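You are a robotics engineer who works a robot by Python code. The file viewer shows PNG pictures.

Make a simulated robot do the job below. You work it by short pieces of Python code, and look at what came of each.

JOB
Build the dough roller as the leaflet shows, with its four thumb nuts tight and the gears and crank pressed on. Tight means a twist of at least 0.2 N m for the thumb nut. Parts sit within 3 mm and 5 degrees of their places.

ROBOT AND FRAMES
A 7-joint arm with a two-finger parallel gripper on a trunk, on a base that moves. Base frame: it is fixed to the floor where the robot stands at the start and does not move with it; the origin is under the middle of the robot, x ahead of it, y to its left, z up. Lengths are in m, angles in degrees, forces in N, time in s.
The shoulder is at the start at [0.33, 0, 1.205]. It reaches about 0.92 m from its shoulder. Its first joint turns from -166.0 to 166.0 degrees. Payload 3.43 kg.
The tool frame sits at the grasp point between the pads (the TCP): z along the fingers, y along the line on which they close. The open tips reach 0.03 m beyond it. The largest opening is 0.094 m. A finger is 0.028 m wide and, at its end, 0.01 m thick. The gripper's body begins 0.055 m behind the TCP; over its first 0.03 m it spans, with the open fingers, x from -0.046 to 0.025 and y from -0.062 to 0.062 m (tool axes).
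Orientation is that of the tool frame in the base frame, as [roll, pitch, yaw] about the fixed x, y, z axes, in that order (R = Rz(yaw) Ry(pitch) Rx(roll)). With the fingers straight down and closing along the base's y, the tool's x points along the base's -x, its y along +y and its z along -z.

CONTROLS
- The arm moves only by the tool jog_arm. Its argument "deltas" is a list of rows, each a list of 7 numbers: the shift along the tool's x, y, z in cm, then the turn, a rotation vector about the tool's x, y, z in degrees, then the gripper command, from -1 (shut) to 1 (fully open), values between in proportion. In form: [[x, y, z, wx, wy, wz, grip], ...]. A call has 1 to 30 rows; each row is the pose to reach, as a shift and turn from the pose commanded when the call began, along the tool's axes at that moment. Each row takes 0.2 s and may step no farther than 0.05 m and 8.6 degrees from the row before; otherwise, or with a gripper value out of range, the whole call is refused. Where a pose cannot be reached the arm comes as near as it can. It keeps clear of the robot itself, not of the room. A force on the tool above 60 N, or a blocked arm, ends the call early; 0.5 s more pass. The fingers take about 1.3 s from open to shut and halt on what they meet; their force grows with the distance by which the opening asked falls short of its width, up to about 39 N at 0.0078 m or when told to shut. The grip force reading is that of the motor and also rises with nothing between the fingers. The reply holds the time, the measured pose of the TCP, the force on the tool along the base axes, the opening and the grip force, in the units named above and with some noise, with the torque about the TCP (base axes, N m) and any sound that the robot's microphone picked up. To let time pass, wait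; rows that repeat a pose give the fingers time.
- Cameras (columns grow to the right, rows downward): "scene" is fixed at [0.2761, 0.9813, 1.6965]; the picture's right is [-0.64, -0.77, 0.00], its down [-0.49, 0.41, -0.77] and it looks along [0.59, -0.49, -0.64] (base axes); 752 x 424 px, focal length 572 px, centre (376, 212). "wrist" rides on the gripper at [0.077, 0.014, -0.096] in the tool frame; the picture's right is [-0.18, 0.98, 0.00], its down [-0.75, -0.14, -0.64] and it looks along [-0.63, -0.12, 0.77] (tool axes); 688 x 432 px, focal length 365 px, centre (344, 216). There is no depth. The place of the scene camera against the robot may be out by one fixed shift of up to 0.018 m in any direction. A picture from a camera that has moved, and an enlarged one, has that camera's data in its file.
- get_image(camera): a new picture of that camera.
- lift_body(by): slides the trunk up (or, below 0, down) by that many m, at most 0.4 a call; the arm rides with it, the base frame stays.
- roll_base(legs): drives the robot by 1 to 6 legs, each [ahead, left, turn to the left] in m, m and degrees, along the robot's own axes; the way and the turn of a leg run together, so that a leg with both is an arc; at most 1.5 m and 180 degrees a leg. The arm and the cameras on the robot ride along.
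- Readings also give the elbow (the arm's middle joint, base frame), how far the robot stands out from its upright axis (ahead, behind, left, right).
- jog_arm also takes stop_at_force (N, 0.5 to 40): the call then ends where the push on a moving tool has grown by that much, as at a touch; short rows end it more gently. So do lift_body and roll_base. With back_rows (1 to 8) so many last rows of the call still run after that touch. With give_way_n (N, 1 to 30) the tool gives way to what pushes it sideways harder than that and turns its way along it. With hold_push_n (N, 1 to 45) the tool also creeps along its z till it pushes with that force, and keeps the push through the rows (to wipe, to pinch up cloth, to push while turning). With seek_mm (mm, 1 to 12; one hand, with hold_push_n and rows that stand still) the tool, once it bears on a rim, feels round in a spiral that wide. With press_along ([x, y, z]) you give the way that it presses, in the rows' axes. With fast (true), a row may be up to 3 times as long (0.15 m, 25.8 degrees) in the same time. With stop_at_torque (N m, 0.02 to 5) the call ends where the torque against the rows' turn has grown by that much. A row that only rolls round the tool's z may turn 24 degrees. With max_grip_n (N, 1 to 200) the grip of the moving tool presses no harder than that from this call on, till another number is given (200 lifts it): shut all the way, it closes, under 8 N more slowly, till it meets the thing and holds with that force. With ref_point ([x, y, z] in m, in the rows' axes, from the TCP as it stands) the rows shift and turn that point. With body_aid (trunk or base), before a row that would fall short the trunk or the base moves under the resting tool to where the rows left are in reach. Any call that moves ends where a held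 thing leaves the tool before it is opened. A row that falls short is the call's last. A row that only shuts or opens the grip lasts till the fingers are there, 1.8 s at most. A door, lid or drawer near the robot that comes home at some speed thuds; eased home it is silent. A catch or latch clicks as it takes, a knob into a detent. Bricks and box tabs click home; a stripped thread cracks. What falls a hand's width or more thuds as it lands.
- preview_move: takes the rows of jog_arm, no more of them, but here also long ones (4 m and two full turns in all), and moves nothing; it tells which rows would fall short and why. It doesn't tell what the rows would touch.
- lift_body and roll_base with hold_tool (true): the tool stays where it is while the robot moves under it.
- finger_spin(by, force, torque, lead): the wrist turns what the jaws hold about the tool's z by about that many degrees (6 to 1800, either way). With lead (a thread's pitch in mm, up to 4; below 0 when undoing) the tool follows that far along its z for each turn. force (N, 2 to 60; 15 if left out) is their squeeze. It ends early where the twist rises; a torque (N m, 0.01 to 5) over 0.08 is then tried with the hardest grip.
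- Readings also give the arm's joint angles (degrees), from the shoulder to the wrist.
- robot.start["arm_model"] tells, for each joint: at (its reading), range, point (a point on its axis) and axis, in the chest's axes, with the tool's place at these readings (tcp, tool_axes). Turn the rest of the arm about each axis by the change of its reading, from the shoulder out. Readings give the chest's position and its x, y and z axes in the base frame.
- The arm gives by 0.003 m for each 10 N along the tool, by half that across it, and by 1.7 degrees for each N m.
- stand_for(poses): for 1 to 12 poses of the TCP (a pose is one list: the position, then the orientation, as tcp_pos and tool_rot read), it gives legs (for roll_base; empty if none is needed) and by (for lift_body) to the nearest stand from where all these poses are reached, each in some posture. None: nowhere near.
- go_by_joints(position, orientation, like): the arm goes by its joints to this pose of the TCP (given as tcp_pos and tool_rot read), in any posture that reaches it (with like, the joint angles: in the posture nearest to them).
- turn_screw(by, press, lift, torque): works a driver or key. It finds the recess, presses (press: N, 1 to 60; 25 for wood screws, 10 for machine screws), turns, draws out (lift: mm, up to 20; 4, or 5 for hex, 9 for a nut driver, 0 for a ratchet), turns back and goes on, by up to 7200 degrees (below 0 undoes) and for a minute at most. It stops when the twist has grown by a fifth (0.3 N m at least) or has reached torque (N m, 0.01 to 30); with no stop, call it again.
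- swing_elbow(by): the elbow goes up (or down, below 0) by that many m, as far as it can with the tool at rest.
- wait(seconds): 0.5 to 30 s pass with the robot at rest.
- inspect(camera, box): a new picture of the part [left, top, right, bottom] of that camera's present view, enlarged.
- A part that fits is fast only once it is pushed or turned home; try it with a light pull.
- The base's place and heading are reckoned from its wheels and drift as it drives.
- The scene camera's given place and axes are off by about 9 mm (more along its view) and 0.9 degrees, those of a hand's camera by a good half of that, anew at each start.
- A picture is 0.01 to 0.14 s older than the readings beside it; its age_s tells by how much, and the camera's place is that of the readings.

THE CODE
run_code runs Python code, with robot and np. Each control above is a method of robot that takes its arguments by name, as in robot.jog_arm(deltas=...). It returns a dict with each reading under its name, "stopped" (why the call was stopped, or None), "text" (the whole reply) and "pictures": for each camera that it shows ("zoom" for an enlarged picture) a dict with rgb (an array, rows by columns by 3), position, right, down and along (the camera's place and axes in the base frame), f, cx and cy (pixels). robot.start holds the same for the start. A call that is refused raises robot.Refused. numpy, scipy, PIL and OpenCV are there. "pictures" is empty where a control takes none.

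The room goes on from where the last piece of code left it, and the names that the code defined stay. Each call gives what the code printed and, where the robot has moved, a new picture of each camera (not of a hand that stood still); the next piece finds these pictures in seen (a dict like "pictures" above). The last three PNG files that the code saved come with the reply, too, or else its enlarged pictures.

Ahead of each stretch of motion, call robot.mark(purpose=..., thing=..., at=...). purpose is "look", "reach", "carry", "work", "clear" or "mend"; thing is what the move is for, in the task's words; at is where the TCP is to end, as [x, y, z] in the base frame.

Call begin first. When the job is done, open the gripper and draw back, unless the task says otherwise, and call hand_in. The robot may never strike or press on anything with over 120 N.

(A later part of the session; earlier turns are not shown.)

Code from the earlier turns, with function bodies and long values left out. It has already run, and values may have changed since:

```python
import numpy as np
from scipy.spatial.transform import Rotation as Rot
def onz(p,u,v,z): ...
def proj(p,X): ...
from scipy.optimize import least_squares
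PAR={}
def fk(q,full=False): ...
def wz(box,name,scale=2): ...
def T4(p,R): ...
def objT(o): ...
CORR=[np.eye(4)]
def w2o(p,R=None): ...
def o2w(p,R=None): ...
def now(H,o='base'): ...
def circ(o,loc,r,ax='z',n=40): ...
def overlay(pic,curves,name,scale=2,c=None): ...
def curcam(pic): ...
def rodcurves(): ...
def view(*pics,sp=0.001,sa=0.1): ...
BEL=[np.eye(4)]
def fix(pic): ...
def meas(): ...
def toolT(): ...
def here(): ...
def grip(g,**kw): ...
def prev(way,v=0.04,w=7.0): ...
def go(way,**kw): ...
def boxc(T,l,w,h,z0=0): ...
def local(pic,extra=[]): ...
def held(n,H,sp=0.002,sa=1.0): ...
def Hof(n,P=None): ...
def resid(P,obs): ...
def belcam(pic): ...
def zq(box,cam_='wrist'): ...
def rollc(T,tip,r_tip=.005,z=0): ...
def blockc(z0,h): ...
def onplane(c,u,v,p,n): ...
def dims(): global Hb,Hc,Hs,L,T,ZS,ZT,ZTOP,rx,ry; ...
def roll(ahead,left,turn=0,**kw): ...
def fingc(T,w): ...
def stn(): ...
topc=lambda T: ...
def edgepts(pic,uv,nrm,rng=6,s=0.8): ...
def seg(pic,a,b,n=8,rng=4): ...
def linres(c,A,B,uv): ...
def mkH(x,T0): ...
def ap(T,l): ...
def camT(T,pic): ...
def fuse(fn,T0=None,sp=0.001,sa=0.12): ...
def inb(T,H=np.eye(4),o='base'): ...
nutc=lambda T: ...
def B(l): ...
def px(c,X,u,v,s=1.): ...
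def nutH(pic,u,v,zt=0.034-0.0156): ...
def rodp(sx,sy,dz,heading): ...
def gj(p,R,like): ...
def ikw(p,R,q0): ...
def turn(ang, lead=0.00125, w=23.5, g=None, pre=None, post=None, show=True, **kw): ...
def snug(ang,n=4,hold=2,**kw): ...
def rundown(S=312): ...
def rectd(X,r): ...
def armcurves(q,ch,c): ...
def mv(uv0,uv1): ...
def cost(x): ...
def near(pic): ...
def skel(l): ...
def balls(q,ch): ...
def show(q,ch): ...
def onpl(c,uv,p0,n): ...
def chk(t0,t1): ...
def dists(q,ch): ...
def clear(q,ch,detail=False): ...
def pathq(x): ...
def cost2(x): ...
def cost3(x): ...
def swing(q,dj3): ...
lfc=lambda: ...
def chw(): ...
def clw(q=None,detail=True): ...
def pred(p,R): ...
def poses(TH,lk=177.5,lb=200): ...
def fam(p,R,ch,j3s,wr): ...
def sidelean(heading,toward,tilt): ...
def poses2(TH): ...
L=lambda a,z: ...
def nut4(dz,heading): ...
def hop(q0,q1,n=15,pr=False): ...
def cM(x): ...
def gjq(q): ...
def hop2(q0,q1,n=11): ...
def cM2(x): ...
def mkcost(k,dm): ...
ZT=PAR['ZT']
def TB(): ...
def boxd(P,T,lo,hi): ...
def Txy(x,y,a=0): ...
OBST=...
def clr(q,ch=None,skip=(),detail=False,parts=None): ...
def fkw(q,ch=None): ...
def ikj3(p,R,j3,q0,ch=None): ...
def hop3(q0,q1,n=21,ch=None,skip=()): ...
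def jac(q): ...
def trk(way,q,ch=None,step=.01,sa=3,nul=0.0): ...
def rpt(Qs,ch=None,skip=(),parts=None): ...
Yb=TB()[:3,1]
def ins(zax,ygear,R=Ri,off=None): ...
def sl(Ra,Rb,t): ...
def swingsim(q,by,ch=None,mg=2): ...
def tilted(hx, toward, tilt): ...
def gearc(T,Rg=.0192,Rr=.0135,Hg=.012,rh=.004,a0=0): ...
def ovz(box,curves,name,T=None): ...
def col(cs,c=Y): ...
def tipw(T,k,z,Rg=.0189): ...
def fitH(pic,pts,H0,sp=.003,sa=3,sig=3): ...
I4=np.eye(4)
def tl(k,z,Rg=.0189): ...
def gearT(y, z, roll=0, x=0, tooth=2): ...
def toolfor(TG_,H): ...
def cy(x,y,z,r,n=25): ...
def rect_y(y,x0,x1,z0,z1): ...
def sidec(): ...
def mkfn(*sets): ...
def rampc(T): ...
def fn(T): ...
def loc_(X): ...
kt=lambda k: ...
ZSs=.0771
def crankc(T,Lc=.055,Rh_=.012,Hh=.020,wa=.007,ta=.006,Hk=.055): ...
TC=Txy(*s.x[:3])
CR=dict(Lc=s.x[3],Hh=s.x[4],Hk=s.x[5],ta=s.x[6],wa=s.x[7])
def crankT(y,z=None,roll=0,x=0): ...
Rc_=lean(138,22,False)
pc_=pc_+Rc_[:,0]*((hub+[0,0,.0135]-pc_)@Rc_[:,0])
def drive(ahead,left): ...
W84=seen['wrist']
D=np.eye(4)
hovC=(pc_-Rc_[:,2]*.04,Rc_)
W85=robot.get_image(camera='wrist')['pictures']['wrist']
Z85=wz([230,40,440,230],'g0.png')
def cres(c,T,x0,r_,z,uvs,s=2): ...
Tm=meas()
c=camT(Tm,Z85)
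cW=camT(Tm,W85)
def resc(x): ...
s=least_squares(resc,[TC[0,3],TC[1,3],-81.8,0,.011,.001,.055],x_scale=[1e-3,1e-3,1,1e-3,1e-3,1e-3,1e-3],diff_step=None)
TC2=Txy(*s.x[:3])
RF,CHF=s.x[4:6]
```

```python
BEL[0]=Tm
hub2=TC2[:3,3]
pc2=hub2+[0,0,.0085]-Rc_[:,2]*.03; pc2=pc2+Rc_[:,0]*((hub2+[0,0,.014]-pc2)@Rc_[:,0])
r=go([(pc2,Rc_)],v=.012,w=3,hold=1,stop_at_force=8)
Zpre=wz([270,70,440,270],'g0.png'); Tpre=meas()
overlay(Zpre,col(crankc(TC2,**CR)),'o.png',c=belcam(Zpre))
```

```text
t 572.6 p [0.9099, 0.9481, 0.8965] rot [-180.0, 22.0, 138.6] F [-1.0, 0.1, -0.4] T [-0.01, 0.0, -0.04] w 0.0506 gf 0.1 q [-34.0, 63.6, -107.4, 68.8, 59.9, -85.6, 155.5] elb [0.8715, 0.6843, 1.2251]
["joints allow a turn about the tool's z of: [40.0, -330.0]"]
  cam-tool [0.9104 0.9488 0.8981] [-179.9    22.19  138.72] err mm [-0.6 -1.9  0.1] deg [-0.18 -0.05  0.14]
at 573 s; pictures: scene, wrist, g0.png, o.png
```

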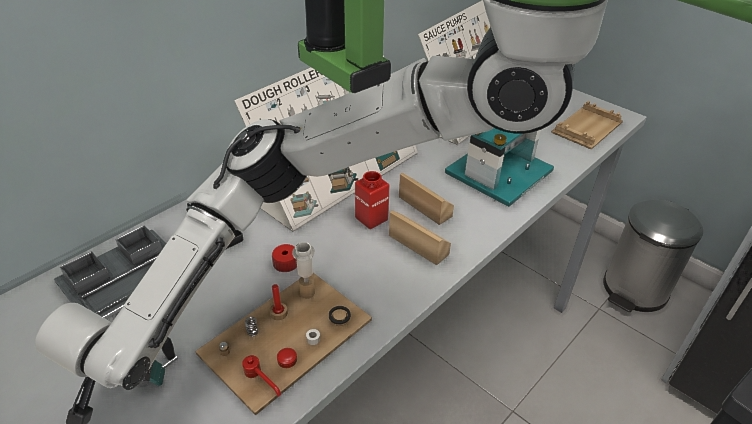

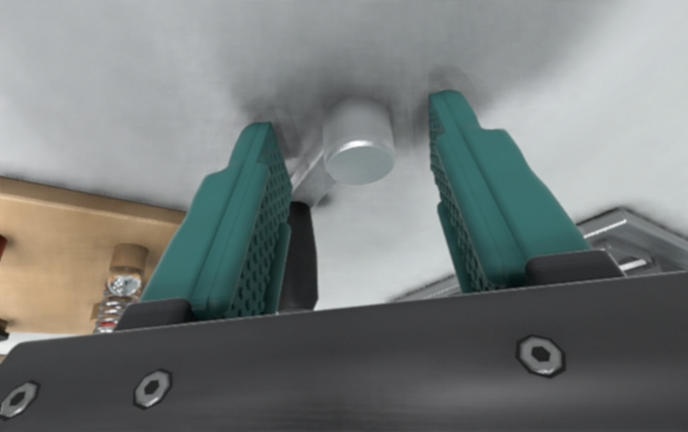

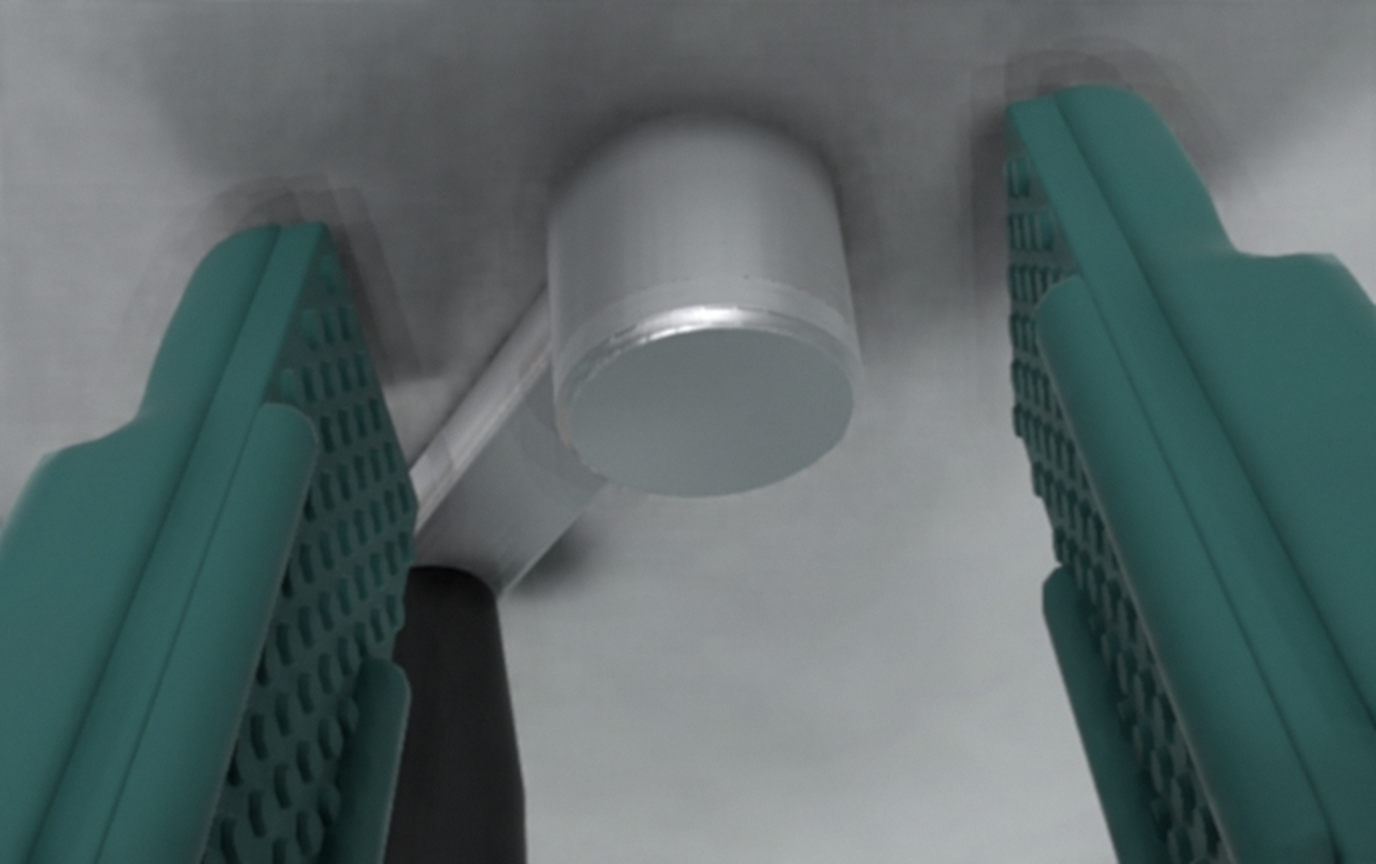

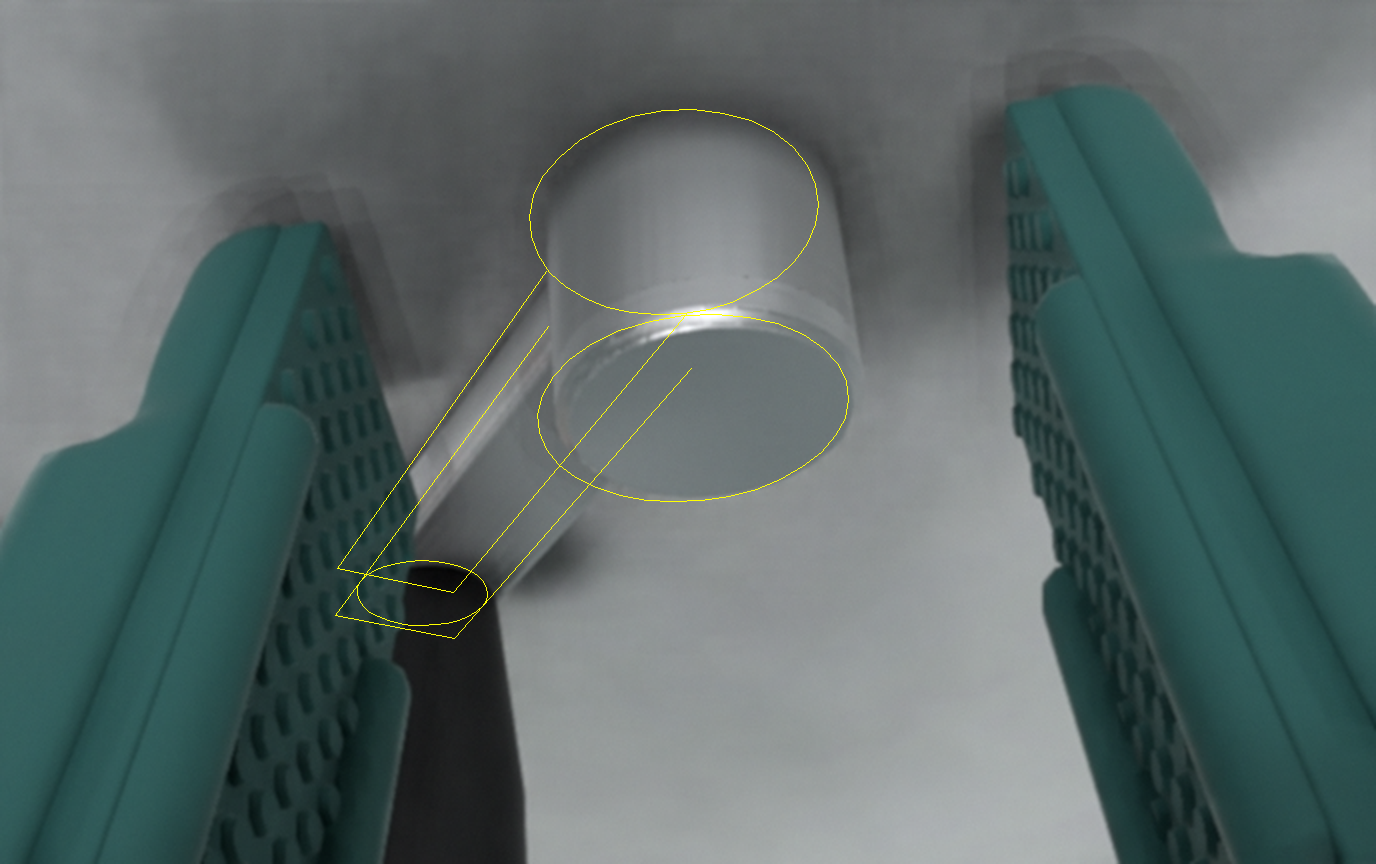

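```python
r=grip(-1,max_grip_n=200)
Z86=wz([270,70,440,270],'g0.png'); T86=meas()
```

```text
t 573.8 p [0.9098, 0.949, 0.8965] rot [-179.9, 22.0, 138.3] F [0.7, 0.3, 0.1] T [-0.01, 0.02, 0.02] w 0.0224 gf 38.9 q [-34.1, 63.5, -107.2, 68.4, 59.9, -85.6, 155.5] elb [0.8698, 0.6835, 1.2229]
['mean force: [-0.02, 0.17, 0.29]', "joints allow a turn about the tool's z of: [40.0, -330.0]"]
  cam-tool [0.9108 0.949  0.8974] [-179.86   22.13  138.38] err mm [-0.1 -1.8 -0.6] deg [-0.16  0.02 -0.22]
at 574 s; pictures: scene, wrist, g0.png
```

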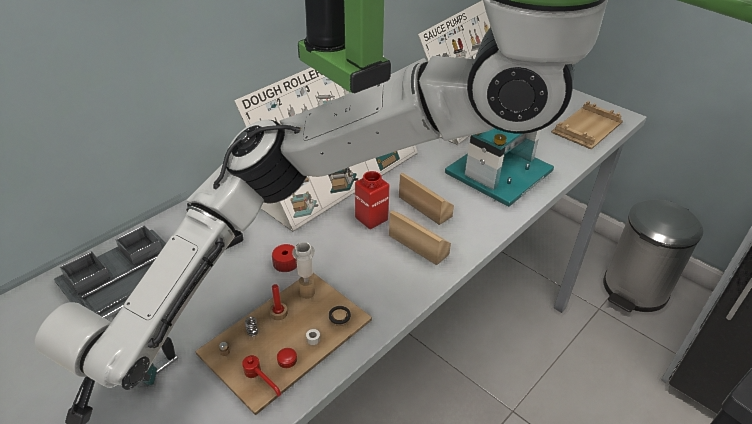

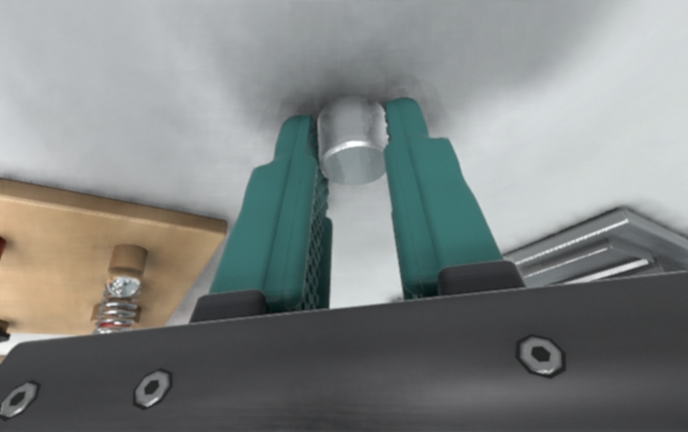

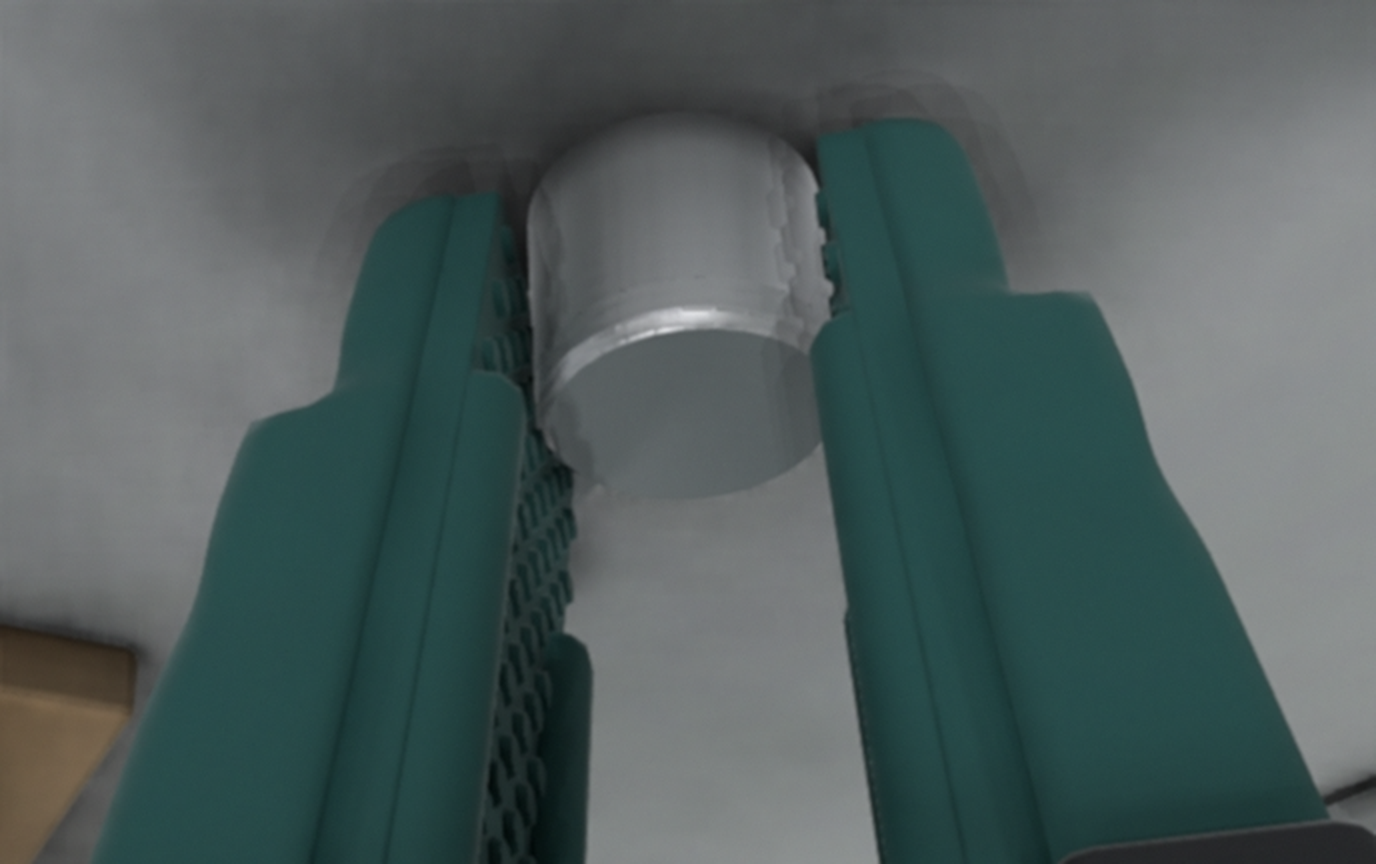

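```python
Rtool=Rot.from_matrix([T86[:3,:3],Tpre[:3,:3],BEL[0][:3,:3]]).mean().as_matrix()
Tt_=T86.copy(); Tt_[:3,:3]=Rtool
H0c=np.linalg.inv(Tt_)@TC2
cI=camT(I4,Z86); cP=camT(I4,Zpre)
def mkHc(x,H0):
    H=H0.copy(); H[:3,:3]=Rot.from_rotvec(x[3:6]).as_matrix()@H0[:3,:3]; H[:3,3]+=x[:3]; return H
def resc(x):
    H=mkHc(x,H0c); H2=H.copy(); H2[:3,3]+=[x[6],x[7],0]
    o=[cres(cI,H,0,RF,.020,[(690,331),(680,499),(600,355),(790,341),(760,483),(815,447)]),cres(cI,H,0,.012,.0007,[(680,113),(528,215),(570,150),(790,152),(818,197)],3),cres(cI,H,0,.012,.0193,[(537,400)],3),
       cres(cP,H2,0,RF,.020,[(710,329),(700,497),(568,413),(853,397),(620,352),(810,342),(790,474)]),cres(cP,H2,0,.012,.0007,[(700,113),(548,215),(834,197)],3),cres(cP,H2,0,.012,.0193,[(556,400),(862,380)],3),
       np.degrees(x[3:6])/.4,x[:3]/.0015,[x[6]/.0004]]
    return np.concatenate(o)
s=least_squares(resc,np.zeros(8)+1e-5,x_scale=[1e-3]*3+[1e-2]*3+[1e-3]*2); print(s.x*1000,np.round(s.fun,1))
HCr=mkHc(s.x,H0c); print(HCr)
overlay(Z86,col(crankc(HCr,**CR)),'o.png',c=cI)
qn=np.array(r['joint angles']); ch1=chw(); ch2=np.array([.50,-.08,1.40])
pI3,RI3=toolfor(crankT(-.1085),HCr); hv=toolfor(crankT(-.140,ZSs+.005),HCr)
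p0_,R0_=here()
lift=[(p0_+[0,0,.19],R0_)]
Q3=trk(lift,qn); print('lift',rpt(Q3[3:]))
print('ride',min(clr(Q3[-1],ch1+(ch2-ch1)*t,skip=('crank',)) for t in np.linspace(0,1,30)), ch2-ch1, fk(Q3[-1])[0]+ch2)
wayC=[(B([-.02,.17,.255]),sl(R0_,RI3,.25)),(B([0,-.02,.29]),sl(R0_,RI3,.62)),(B([0,-.2,.255]),sl(R0_,RI3,.95)),(hv[0]-Yb*.02+[0,0,.04],RI3),hv]
Q4=trk(wayC+[(pI3,RI3)],Q3[-1],ch2); print('ins',rpt(Q4,ch2))
def crankpts(T): return np.array([ap(T,l) for l in [(0,0,0),(.064,0,0),(.055,0,.056),(.055,0,.03),(.03,0,0)]])
def cclr(Qs,ch,H=None,fnp=crankpts,rad=.012,skip=('crank',)):
    o=[]
    for q in Qs:
        p,R=fk(q); P=fnp(T4(p+ch,R)@H)
        o.append(min((round(float(boxd(P,*b).min()-rad),3),k) for k,b in OBST.items() if k not in skip))
    return o
print(cclr(Q4[::4],ch2,HCr))
print(min(cclr([Q3[-1]],ch1+(ch2-ch1)*t,HCr)[0] for t in np.linspace(0,1,30)))
```

```text
[ 0.3617 -1.7894 -0.1033  2.9088  4.3706 -1.1786 -0.1258  1.3106] [-1.4  0.6 -0.   1.2  0.2 -0.2  1.1  0.1  0.8 -0.6 -0.2 -0.  -1.1  0.1  0.1  0.1  0.3  0.5 -0.7  0.6 -1.2 -0.4 -0.6 -1.2  0.4  0.6 -0.2  0.2 -1.2 -0.1 -0.3]
[[-0.7273 -0.5721 -0.3791  0.0059]
 [-0.6189  0.7855  0.0021 -0.    ]
 [ 0.2966  0.2362 -0.9254  0.0365]
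 [ 0.      0.      0.      1.    ]]
lift end [-26, 78, -97, 91, 70, -104, 161] el [0.94 0.66 1.31] margin 11(J6@17/18) arm ('crank', (0.099, 'j7'))@0 hand ('crank', (0.071, 'rail'))@0 lf 0.31
ride 0.078 [-0.1287 -0.5441  0.0016] [0.793  0.3971 1.0897]
ins end [72, 42, -84, 77, 116, -76, 48] el [ 0.61 -0.31  1.13] margin 10(J7@5/87) arm ('cradle', (0.036, 'j7'))@86 hand ('cradle', (0.02, 'rail'))@82 lf 0.15
[(0.113, 'ramp2'), (0.115, 'ramp2'), (0.12, 'ramp2'), (0.119, 'ramp1'), (0.091, 'asm'), (0.062, 'asm'), (0.036, 'asm'), (0.026, 'asm'), (0.028, 'asm'), (0.031, 'asm'), (0.035, 'asm'), (0.04, 'asm'), (0.035, 'asm'), (0.028, 'asm'), (0.025, 'asm'), (0.041, 'asm'), (0.066, 'asm'), (0.06, 'asm'), (0.056, 'asm'), (0.048, 'cradle'), (0.022, 'table'), (0.004, 'table')]
(0.056, 'pump')
at 574 s; pictures: o.png
```

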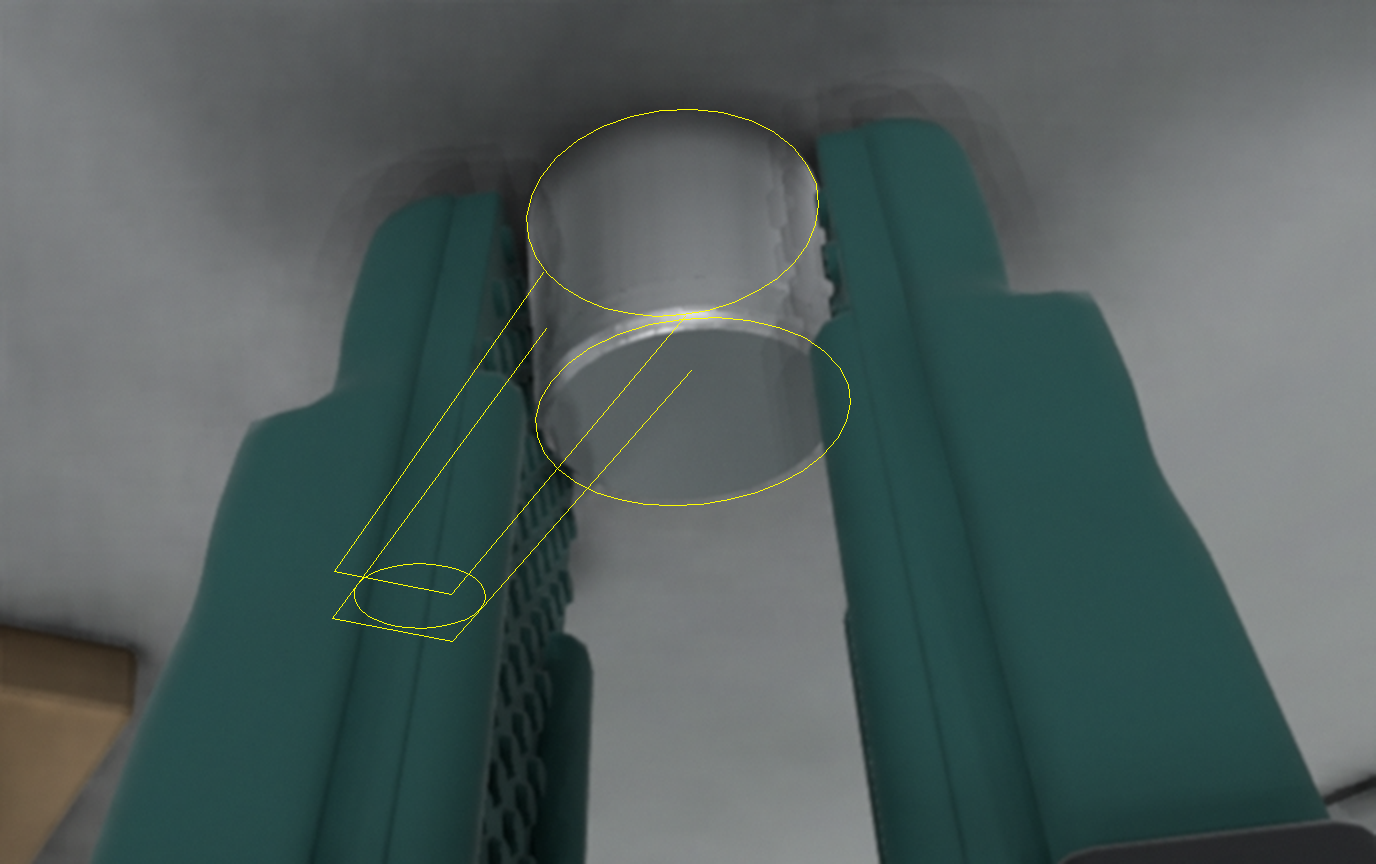

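```python
RW,RH,Rh,Rf,RL=[PAR[k] for k in ('RW','RH','Rh','Rf','RL')]
def rampH(sgn,tip=.026,yoff=0):
    # ramp frame in tool frame; sgn=+1: tool x along ramp +y
    R=np.c_[[0,sgn,0],[sgn,0,0],[0,0,-1.]]   # tool axes in ramp frame
    T=np.eye(4); T[:3,:3]=R; T[:3,3]=[-RW/2,yoff,tip+.03]
    return np.linalg.inv(T)
XP=.0435
def rampT(side,th=0,dz=0,du=0,dy=0):
    # side -1 front, +1 back; tilt th about the low bottom edge; du outward
    T=TB()@T4([side*(XP+du),dy,.0182+dz],Rot.from_euler('z',0 if side<0 else 180,degrees=True).as_matrix())
    P=np.eye(4); P[0,3]=-RW
    return T@P@T4([0,0,0],Rot.from_euler('y',-th,degrees=True).as_matrix())@np.linalg.inv(P)
print(loc_(ap(rampT(-1,20),[0,0,RH])),loc_(ap(rampT(1,20),[0,0,0])))
def hdg(R): return round(np.degrees(np.arctan2(R[1,0],R[0,0]))%360)
for chx in (.50,.55):
  ch2=np.array([chx,-.08,1.40])
  qI,_=ikj3(pI3,RI3,-84,[72,42,-84,77,116,-76,48],ch2)
  for nm,side in (('ramp1',1),('ramp1',-1),('ramp2',1),('ramp2',-1)):
    for sgn in (1,-1):
        H=rampH(sgn); pp_,Rp_=toolfor(objT(nm),H); pf,Rf_=toolfor(rampT(side,11),H)
        way=[(pI3-Yb*.04,RI3),(B([0,-.175,.22]),sl(RI3,Rp_,.1)),(B([0.0,-.02,.25]),sl(RI3,Rp_,.42)),(B([0,.17,.23]),sl(RI3,Rp_,.8)),(pp_+[0,0,.07],Rp_),(pp_,Rp_)]
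        Q=trk(way,qI,ch2)
        hv_=toolfor(rampT(side,22,.03,.012),H); up_=toolfor(rampT(side,20,.10,.04),H)
        mid=(B([side*.12,.17,.19]),sl(Rp_,Rf_,.7))
        Q2=trk([(pp_+[0,0,.09],Rp_),mid,up_,hv_,(pf,Rf_)],Q[-1],ch2)
        print(chx,nm,side,'h',hdg(Rp_),'->',hdg(Rf_)); print('     ',rpt(Q[5:],ch2,skip=(nm,))[:135]); print('     ',rpt(Q2,ch2,skip=(nm,))[:135])
```

```text
[-0.0689  0.      0.0956] [0.0461 0.     0.0329]
0.5 ramp1 1 h 182 -> 277
      end [0, 67, -106, 77, 70, -71, 82] el [ 0.84 -0.04  1.24] margin 28(J4@37/71) arm ('cradle', (0.045, 'j7'))@0 hand ('cradle', (0.023, '
      end [24, 71, -107, 80, 82, -77, -38] el [ 0.83 -0.19  1.27] margin 22(J6@50/63) arm ('asm', (0.019, 'j7'))@62 hand ('asm', (-0.024, 'ra
0.5 ramp1 1 h 2 -> 97
      end [-3, 47, -76, 74, 45, -89, 249] el [ 0.78 -0.03  1.15] margin -81(J7@62/71) arm ('cradle', (0.045, 'j7'))@0 hand ('cradle', (0.024,
      end [25, 55, -87, 79, 64, -94, 137] el [ 0.79 -0.18  1.19] margin -82(J7@9/63) arm ('asm', (0.019, 'j7'))@62 hand ('asm', (-0.024, 'rai
0.5 ramp1 -1 h 182 -> 97
      end [0, 67, -106, 77, 70, -71, 82] el [ 0.84 -0.04  1.24] margin 28(J4@37/71) arm ('cradle', (0.045, 'j7'))@0 hand ('cradle', (0.023, '
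      end [52, 62, -126, 125, 35, -79, 170] el [ 0.72 -0.31  1.2 ] margin -6(J7@47/60) arm ('asm', (0.032, 'j7'))@58 hand ('asm', (-0.011, 'r
0.5 ramp1 -1 h 2 -> 277
      end [-3, 47, -76, 74, 45, -89, 249] el [ 0.78 -0.03  1.15] margin -81(J7@62/71) arm ('cradle', (0.045, 'j7'))@0 hand ('cradle', (0.024,
      end [50, -4, -72, 117, -6, -105, 283] el [ 0.52 -0.05  1.03] margin -138(J7@29/60) arm ('asm', (0.032, 'j7'))@58 hand ('asm', (-0.011, 
0.5 ramp2 1 h 188 -> 277
      end [-14, 66, -104, 76, 69, -72, 88] el [0.82 0.03 1.24] margin 29(J4@37/79) arm ('cradle', (0.045, 'j7'))@0 hand ('cradle', (0.023, 'r
      end [24, 71, -107, 80, 82, -77, -38] el [ 0.83 -0.19  1.27] margin 22(J6@50/63) arm ('asm', (0.019, 'j7'))@62 hand ('asm', (-0.024, 'ra
0.5 ramp2 1 h 8 -> 97
      end [-16, 48, -76, 73, 46, -88, 257] el [0.76 0.03 1.16] margin -88(J7@70/79) arm ('cradle', (0.045, 'j7'))@0 hand ('cradle', (0.024, '
      end [25, 56, -87, 79, 64, -94, 137] el [ 0.79 -0.18  1.19] margin -89(J7@9/63) arm ('asm', (0.019, 'j7'))@62 hand ('asm', (-0.024, 'rai
0.5 ramp2 -1 h 188 -> 97
      end [-14, 66, -104, 76, 69, -72, 88] el [0.82 0.03 1.24] margin 29(J4@37/79) arm ('cradle', (0.045, 'j7'))@0 hand ('cradle', (0.023, 'r
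      end [52, 61, -126, 125, 35, -79, 170] el [ 0.72 -0.31  1.2 ] margin -6(J7@49/62) arm ('asm', (0.032, 'j7'))@60 hand ('asm', (-0.011, 'r
0.5 ramp2 -1 h 8 -> 277
      end [-16, 48, -76, 73, 46, -88, 257] el [0.76 0.03 1.16] margin -88(J7@70/79) arm ('cradle', (0.045, 'j7'))@0 hand ('cradle', (0.024, '
      end [51, -4, -73, 117, -7, -105, 282] el [ 0.52 -0.05  1.03] margin -137(J7@31/62) arm ('asm', (0.032, 'j7'))@60 hand ('asm', (-0.011, 
0.55 ramp1 1 h 182 -> 277
      end [4, 59, -101, 88, 58, -80, 87] el [ 0.86 -0.07  1.2 ] margin 18(J4@37/72) arm ('cradle', (0.035, 'j7'))@0 hand ('cradle', (0.013, '
      end [31, 67, -106, 93, 75, -82, -30] el [ 0.86 -0.22  1.24] margin 20(J6@50/63) arm ('asm', (0.019, 'j7'))@62 hand ('asm', (-0.024, 'ra
0.55 ramp1 1 h 2 -> 97
      end [-3, 36, -68, 84, 33, -98, 249] el [ 0.78 -0.03  1.11] margin -80(J7@63/72) arm ('cradle', (0.035, 'j7'))@0 hand ('cradle', (0.013,
      end [31, 45, -83, 91, 54, -103, 139] el [ 0.8  -0.19  1.14] margin -81(J7@9/63) arm ('asm', (0.019, 'j7'))@62 hand ('asm', (-0.024, 'ra
0.55 ramp1 -1 h 182 -> 97
      end [4, 59, -101, 88, 58, -80, 87] el [ 0.86 -0.07  1.2 ] margin 18(J4@37/72) arm ('cradle', (0.035, 'j7'))@0 hand ('cradle', (0.013, '
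      end [62, 52, -130, 131, 26, -88, 166] el [ 0.71 -0.31  1.15] margin -4(J4@47/60) arm ('asm', (0.032, 'j7'))@58 hand ('asm', (-0.011, 'r
0.55 ramp1 -1 h 2 -> 277
      end [-3, 36, -68, 84, 33, -98, 249] el [ 0.78 -0.03  1.11] margin -80(J7@63/72) arm ('cradle', (0.035, 'j7'))@0 hand ('cradle', (0.013,
      end [21, -11, -44, 123, -11, -104, 281] el [ 0.52 -0.04  1.03] margin -130(J7@29/60) arm ('asm', (0.032, 'j7'))@58 hand ('asm', (-0.011
0.55 ramp2 1 h 188 -> 277
      end [-11, 58, -98, 85, 58, -80, 93] el [0.85 0.02 1.2 ] margin 19(J4@38/80) arm ('cradle', (0.035, 'j7'))@0 hand ('cradle', (0.013, 'ra
      end [31, 67, -106, 93, 75, -82, -30] el [ 0.86 -0.22  1.24] margin 20(J6@50/63) arm ('asm', (0.019, 'j7'))@62 hand ('asm', (-0.024, 'ra
0.55 ramp2 1 h 8 -> 97
      end [-18, 38, -68, 81, 35, -96, 257] el [0.77 0.03 1.12] margin -88(J7@71/80) arm ('cradle', (0.035, 'j7'))@0 hand ('cradle', (0.013, '
      end [31, 46, -83, 91, 54, -103, 139] el [ 0.8  -0.19  1.14] margin -89(J7@9/63) arm ('asm', (0.019, 'j7'))@62 hand ('asm', (-0.024, 'ra
0.55 ramp2 -1 h 188 -> 97
      end [-11, 58, -98, 85, 58, -80, 93] el [0.85 0.02 1.2 ] margin 19(J4@38/80) arm ('cradle', (0.035, 'j7'))@0 hand ('cradle', (0.013, 'ra
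      end [62, 52, -130, 131, 27, -88, 166] el [ 0.71 -0.31  1.15] margin -4(J4@49/62) arm ('asm', (0.032, 'j7'))@60 hand ('asm', (-0.011, 'r
0.55 ramp2 -1 h 8 -> 277
      end [-18, 38, -68, 81, 35, -96, 257] el [0.77 0.03 1.12] margin -88(J7@71/80) arm ('cradle', (0.035, 'j7'))@0 hand ('cradle', (0.013, '
      end [20, -11, -43, 124, -10, -105, 281] el [ 0.52 -0.04  1.03] margin -128(J7@31/62) arm ('asm', (0.032, 'j7'))@60 hand ('asm', (-0.011
at 574 s; pictures: none, as the robot has not moved
```

```python
for chx,chy in ((.47,-.08),(.50,-.08),(.54,-.08),(.50,-.04)):
    ch2=np.array([chx,chy,1.40]); print(chx,chy)
    Q4=trk(wayC+[(pI3,RI3)],Q3[-1],ch2); print('  crank',rpt(Q4,ch2)[:130])
    q_=Q4[-1]; pl_,Rl_=pI3,RI3
    for nm,side,sgn in (('ramp1',1,1),('ramp2',-1,1)):
        H=rampH(sgn); pp_,Rp_=toolfor(objT(nm),H); pf,Rf_=toolfor(rampT(side,11),H)
        if nm=='ramp1': way=[(pI3-Yb*.04,RI3),(B([0,-.175,.22]),sl(RI3,Rp_,.1)),(B([0.0,-.02,.25]),sl(RI3,Rp_,.42)),(B([0,.17,.23]),sl(RI3,Rp_,.8)),(pp_+[0,0,.07],Rp_),(pp_,Rp_)]
        else: way=[(pl_-Rl_[:,2]*.12,Rl_),(B([.06,.18,.2]),sl(Rl_,Rp_,.55)),(pp_+[0,0,.07],Rp_),(pp_,Rp_)]
        if nm=='ramp2' and hdg(Rp_)>90:
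            H=rampH(-sgn); pp_,Rp_=toolfor(objT(nm),H); pf,Rf_=toolfor(rampT(side,11),H); way=[(pl_-Rl_[:,2]*.12,Rl_),(B([.06,.18,.2]),sl(Rl_,Rp_,.55)),(pp_+[0,0,.07],Rp_),(pp_,Rp_)]
        Q=trk(way,q_,ch2)
        hv_=toolfor(rampT(side,22,.02,.012),H); up_=toolfor(rampT(side,20,.05,.04),H)
        mid=(B([side*.13,.17,.17]),sl(Rp_,Rf_,.7))
        Q2=trk([(pp_+[0,0,.08],Rp_),mid,up_,hv_,(pf,Rf_)],Q[-1],ch2)
        print('  ',nm,side,'h',hdg(Rp_),'->',hdg(Rf_)); print('     ',rpt(Q[5:],ch2,skip=(nm,))[:115]); print('     ',rpt(Q2,ch2,skip=(nm,))[:115], rpt(Q2,ch2)[-7:])
        q_=Q2[-1]; pl_,Rl_=pf,Rf_
    print('      out',rpt(trk([(pl_-Rl_[:,2]*.07,Rl_)],q_,ch2),ch2)[:100])
```

```text
0.47 -0.08
  crank end [64, 43, -78, 70, 116, -78, 46] el [ 0.62 -0.3   1.13] margin 11(J6@0/88) arm ('cradle', (0.036, 'j7'))@86 hand ('cradle', (0.
   ramp1 1 h 182 -> 277
      end [-3, 67, -104, 69, 72, -70, 76] el [ 0.81 -0.03  1.25] margin 32(J6@0/72) arm ('cradle', (0.035, 'j7'))@0 hand 
      end [20, 70, -104, 71, 83, -78, -44] el [ 0.81 -0.16  1.27] margin 24(J6@49/58) arm ('asm', (0.031, 'j7'))@56 hand  lf 0.04
   ramp2 -1 h 8 -> 277
      end [-16, 69, -106, 70, 74, -68, -96] el [0.79 0.05 1.25] margin 28(J6@7/55) arm ('asm', (0.06, 'j7'))@0 hand ('asm
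      end [48, 66, -124, 121, 40, -74, -9] el [ 0.71 -0.3   1.23] margin 11(J4@45/57) arm ('asm', (0.019, 'j7'))@56 hand  lf 0.19
      out end [49, 71, -119, 131, 45, -81, -7] el [ 0.72 -0.32  1.26] margin 16(J4@7/8) arm ('asm', (0.019, 'j
0.5 -0.08
  crank end [72, 42, -84, 77, 116, -76, 48] el [ 0.61 -0.31  1.13] margin 10(J7@5/87) arm ('cradle', (0.036, 'j7'))@86 hand ('cradle', (0.
   ramp1 1 h 182 -> 277
      end [0, 67, -106, 77, 70, -70, 82] el [ 0.84 -0.04  1.24] margin 28(J4@38/72) arm ('cradle', (0.035, 'j7'))@0 hand 
      end [24, 71, -108, 80, 83, -77, -38] el [ 0.83 -0.19  1.27] margin 26(J6@49/58) arm ('asm', (0.031, 'j7'))@56 hand  lf 0.04
   ramp2 -1 h 8 -> 277
      end [-14, 69, -109, 77, 73, -68, -90] el [0.82 0.04 1.26] margin 29(J6@7/55) arm ('asm', (0.06, 'j7'))@0 hand ('asm
      end [48, 68, -129, 125, 37, -74, -4] el [ 0.74 -0.31  1.24] margin 7(J4@45/57) arm ('asm', (0.019, 'j7'))@56 hand ( lf 0.19
      out end [50, 73, -124, 136, 43, -80, -1] el [ 0.75 -0.33  1.27] margin 11(J4@7/8) arm ('asm', (0.019, 'j
0.54 -0.08
  crank end [82, 42, -93, 86, 116, -74, 49] el [ 0.61 -0.32  1.12] margin 7(J4@35/85) arm ('cradle', (0.036, 'j7'))@84 hand ('cradle', (0.
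   ramp1 1 h 182 -> 277
      end [2, 67, -109, 86, 67, -71, 90] el [ 0.88 -0.06  1.24] margin 20(J4@38/72) arm ('cradle', (0.035, 'j7'))@0 hand 
      end [28, 73, -112, 91, 81, -75, -30] el [ 0.87 -0.22  1.28] margin 29(J6@49/58) arm ('asm', (0.031, 'j7'))@56 hand  lf 0.04
   ramp2 -1 h 8 -> 277
      end [-14, 70, -112, 84, 71, -67, -82] el [0.87 0.04 1.26] margin 32(J6@7/55) arm ('asm', (0.06, 'j7'))@0 hand ('asm
      end [48, 71, -136, 130, 32, -73, 5] el [ 0.79 -0.32  1.25] margin 3(J4@44/57) arm ('asm', (0.019, 'j7'))@56 hand (' lf 0.19
      out end [49, 77, -130, 141, 38, -79, 7] el [ 0.8  -0.33  1.29] margin 6(J4@7/8) arm ('asm', (0.019, 'j7'
0.5 -0.04
  crank end [71, 44, -82, 71, 118, -81, 44] el [ 0.62 -0.28  1.14] margin 10(J7@6/90) arm ('cradle', (0.036, 'j7'))@88 hand ('cradle', (0.
   ramp1 1 h 182 -> 277
      end [7, 67, -108, 84, 67, -71, 82] el [ 0.84 -0.04  1.24] margin 27(J4@41/72) arm ('cradle', (0.035, 'j7'))@0 hand 
      end [29, 72, -109, 82, 83, -77, -40] el [ 0.82 -0.18  1.27] margin 26(J6@49/58) arm ('asm', (0.031, 'j7'))@56 hand  lf 0.04
   ramp2 -1 h 8 -> 277
      end [-7, 70, -112, 85, 70, -68, -88] el [0.84 0.04 1.26] margin 30(J6@7/55) arm ('asm', (0.06, 'j7'))@0 hand ('asm'
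      end [55, 69, -131, 126, 36, -72, -9] el [ 0.72 -0.3   1.24] margin 5(J4@42/57) arm ('asm', (0.019, 'j7'))@56 hand ( lf 0.19
      out end [57, 75, -125, 137, 42, -78, -6] el [ 0.72 -0.32  1.28] margin 10(J4@7/8) arm ('asm', (0.019, 'j
at 574 s; pictures: none, as the robot has not moved
```

```python
ch2=np.array([.48,-.08,1.40])
robot.mark(purpose='carry',thing='crank',at=pI3.tolist())
r=go(lift,v=.035,w=6)
Z87=wz([270,70,440,270],'g0.png')
overlay(Z87,col(crankc(HCr,**CR)[:2]),'o.png',c=camT(I4,Z87))
qn=np.array(r['joint angles']); ch1=chw()
print(r['gripper_width'],ch1,min(cclr([qn],ch1+(ch2-ch1)*t,HCr)[0] for t in np.linspace(0,1,30)))
if r['gripper_width']>.02 and not r['stopped']:
    d_=ch2-ch1
    r=drive(d_[0],d_[1]); print(r['stopped'],chw(),here()[0])
```

```text
t 575.9 p [0.9105, 0.9483, 1.0871] rot [179.9, 21.9, 138.3] F [0.1, -0.5, -1.3] T [0.03, 0.02, 0.03] w 0.0224 gf 39.2 q [-26.2, 77.6, -97.0, 91.7, 70.2, -104.2, 161.0] elb [0.9268, 0.666, 1.3144]
["joints allow a turn about the tool's z of: [10.0, -330.0]"]
  cam-tool [0.9102 0.9496 1.0875] [179.94  22.08 138.4 ] err mm [-0.6 -1.2 -0.6] deg [ 0.01 -0.06 -0.12]
0.0224 [0.6287 0.4641 1.3984] (0.057, 'pump')
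t 579.6 p [0.7651, 0.4092, 1.087] rot [179.8, 21.9, 137.7] F [0.0, -0.1, 0.3] T [0.02, 0.02, 0.04] w 0.0224 gf 39.0 q [-26.2, 77.6, -97.1, 91.7, 70.1, -104.2, 161.0] elb [0.7825, 0.1267, 1.313]
chest [0.4716, -0.0656, 1.3992] [0.1426, -0.0646, -0.1] [0.712, 0.45, 0.589, 0.342]
None [ 0.473  -0.0711  1.3991] [0.7716 0.4008 1.087 ]
at 580 s; pictures: scene, wrist, g0.png, o.png
```

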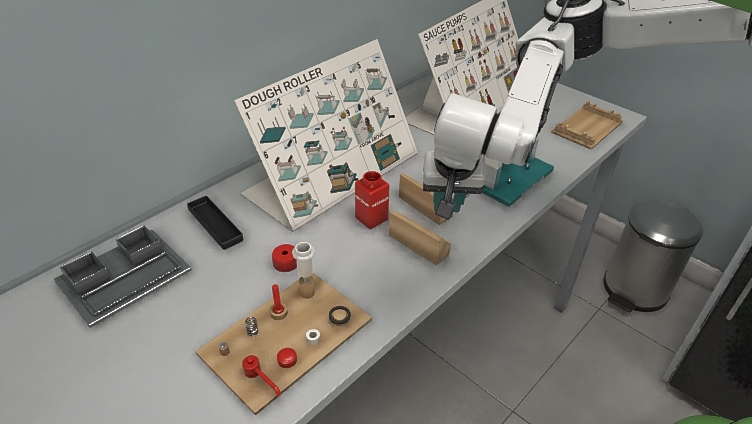

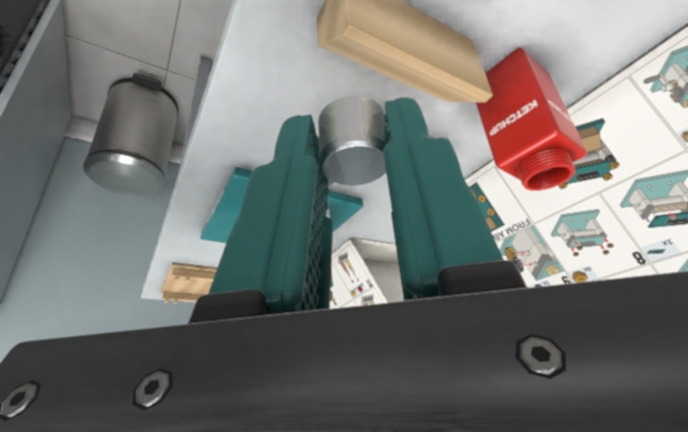

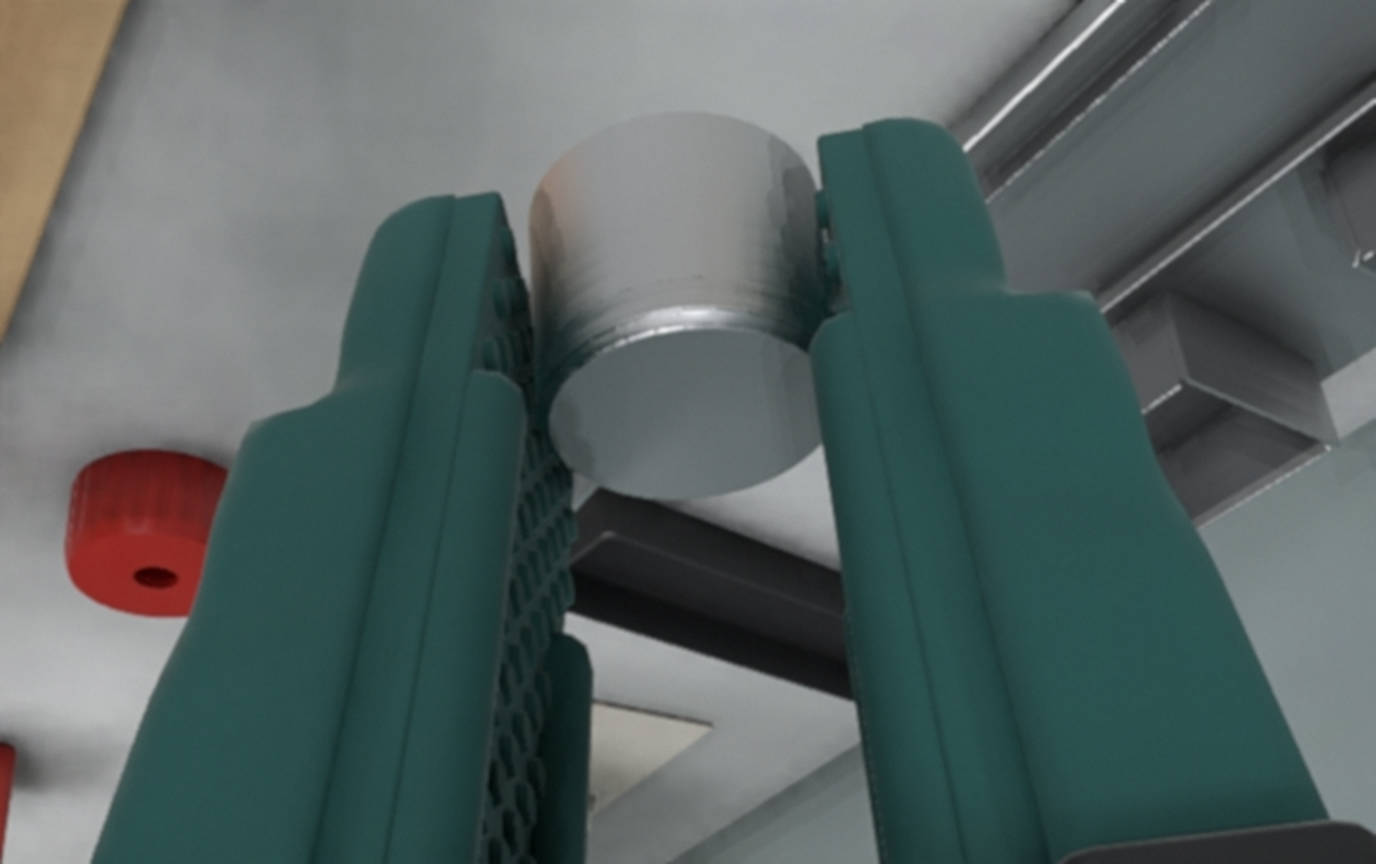

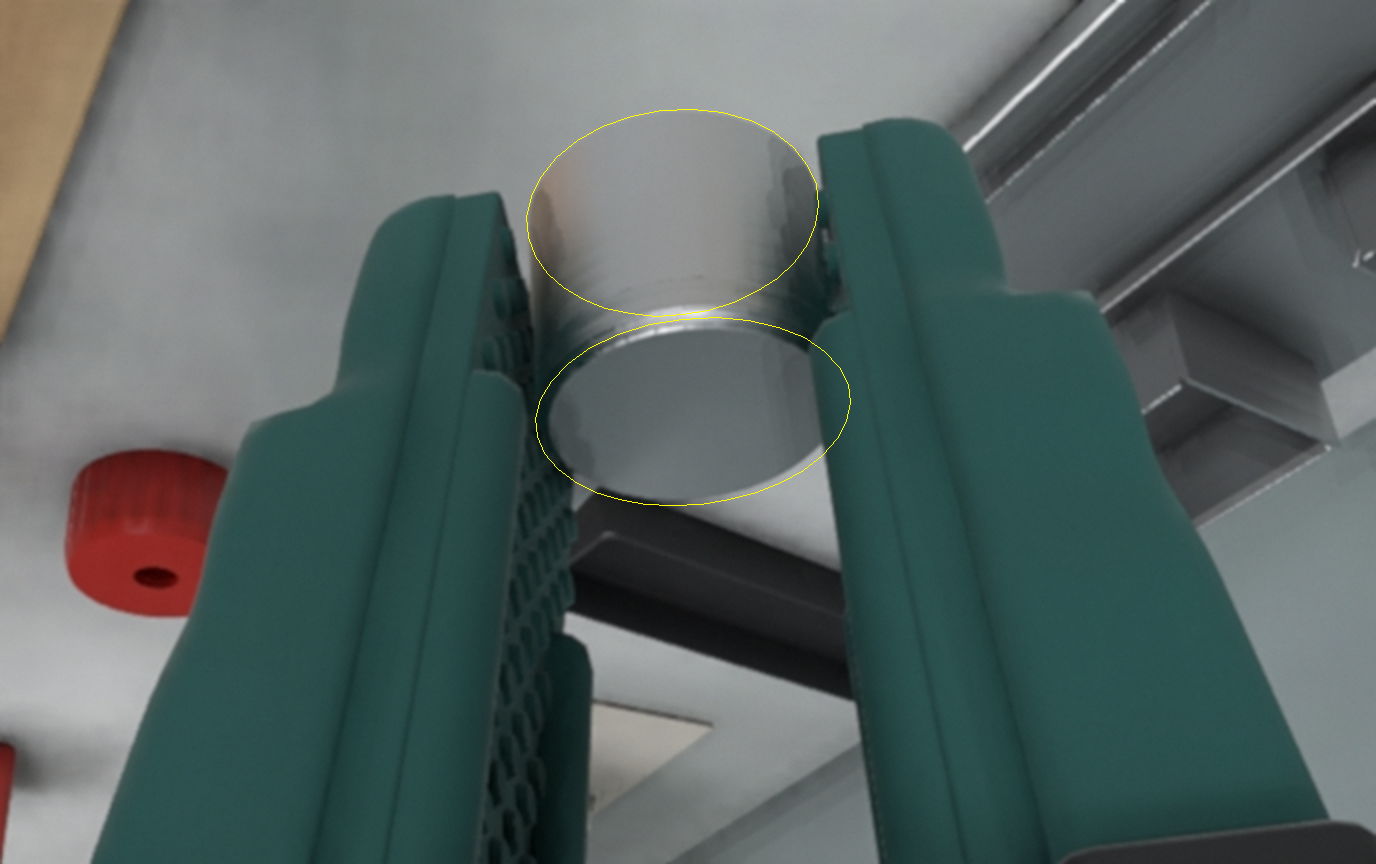

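```python
W88=robot.get_image(camera='wrist')['pictures']['wrist']
Z88=wz([180,0,520,260],'g0.png')
pl8=col([np.array([B([sx*.094,sy*.0997,z]) for sx,sy in [(-1,-1),(1,-1),(1,1),(-1,1),(-1,-1)]]) for z in (0,.0182)])
overlay(Z88,col(rampc(objT('ramp2')))+pl8,'o.png',c=camT(meas(),Z88))
```

```text
at 580 s; pictures: g0.png, o.png
```

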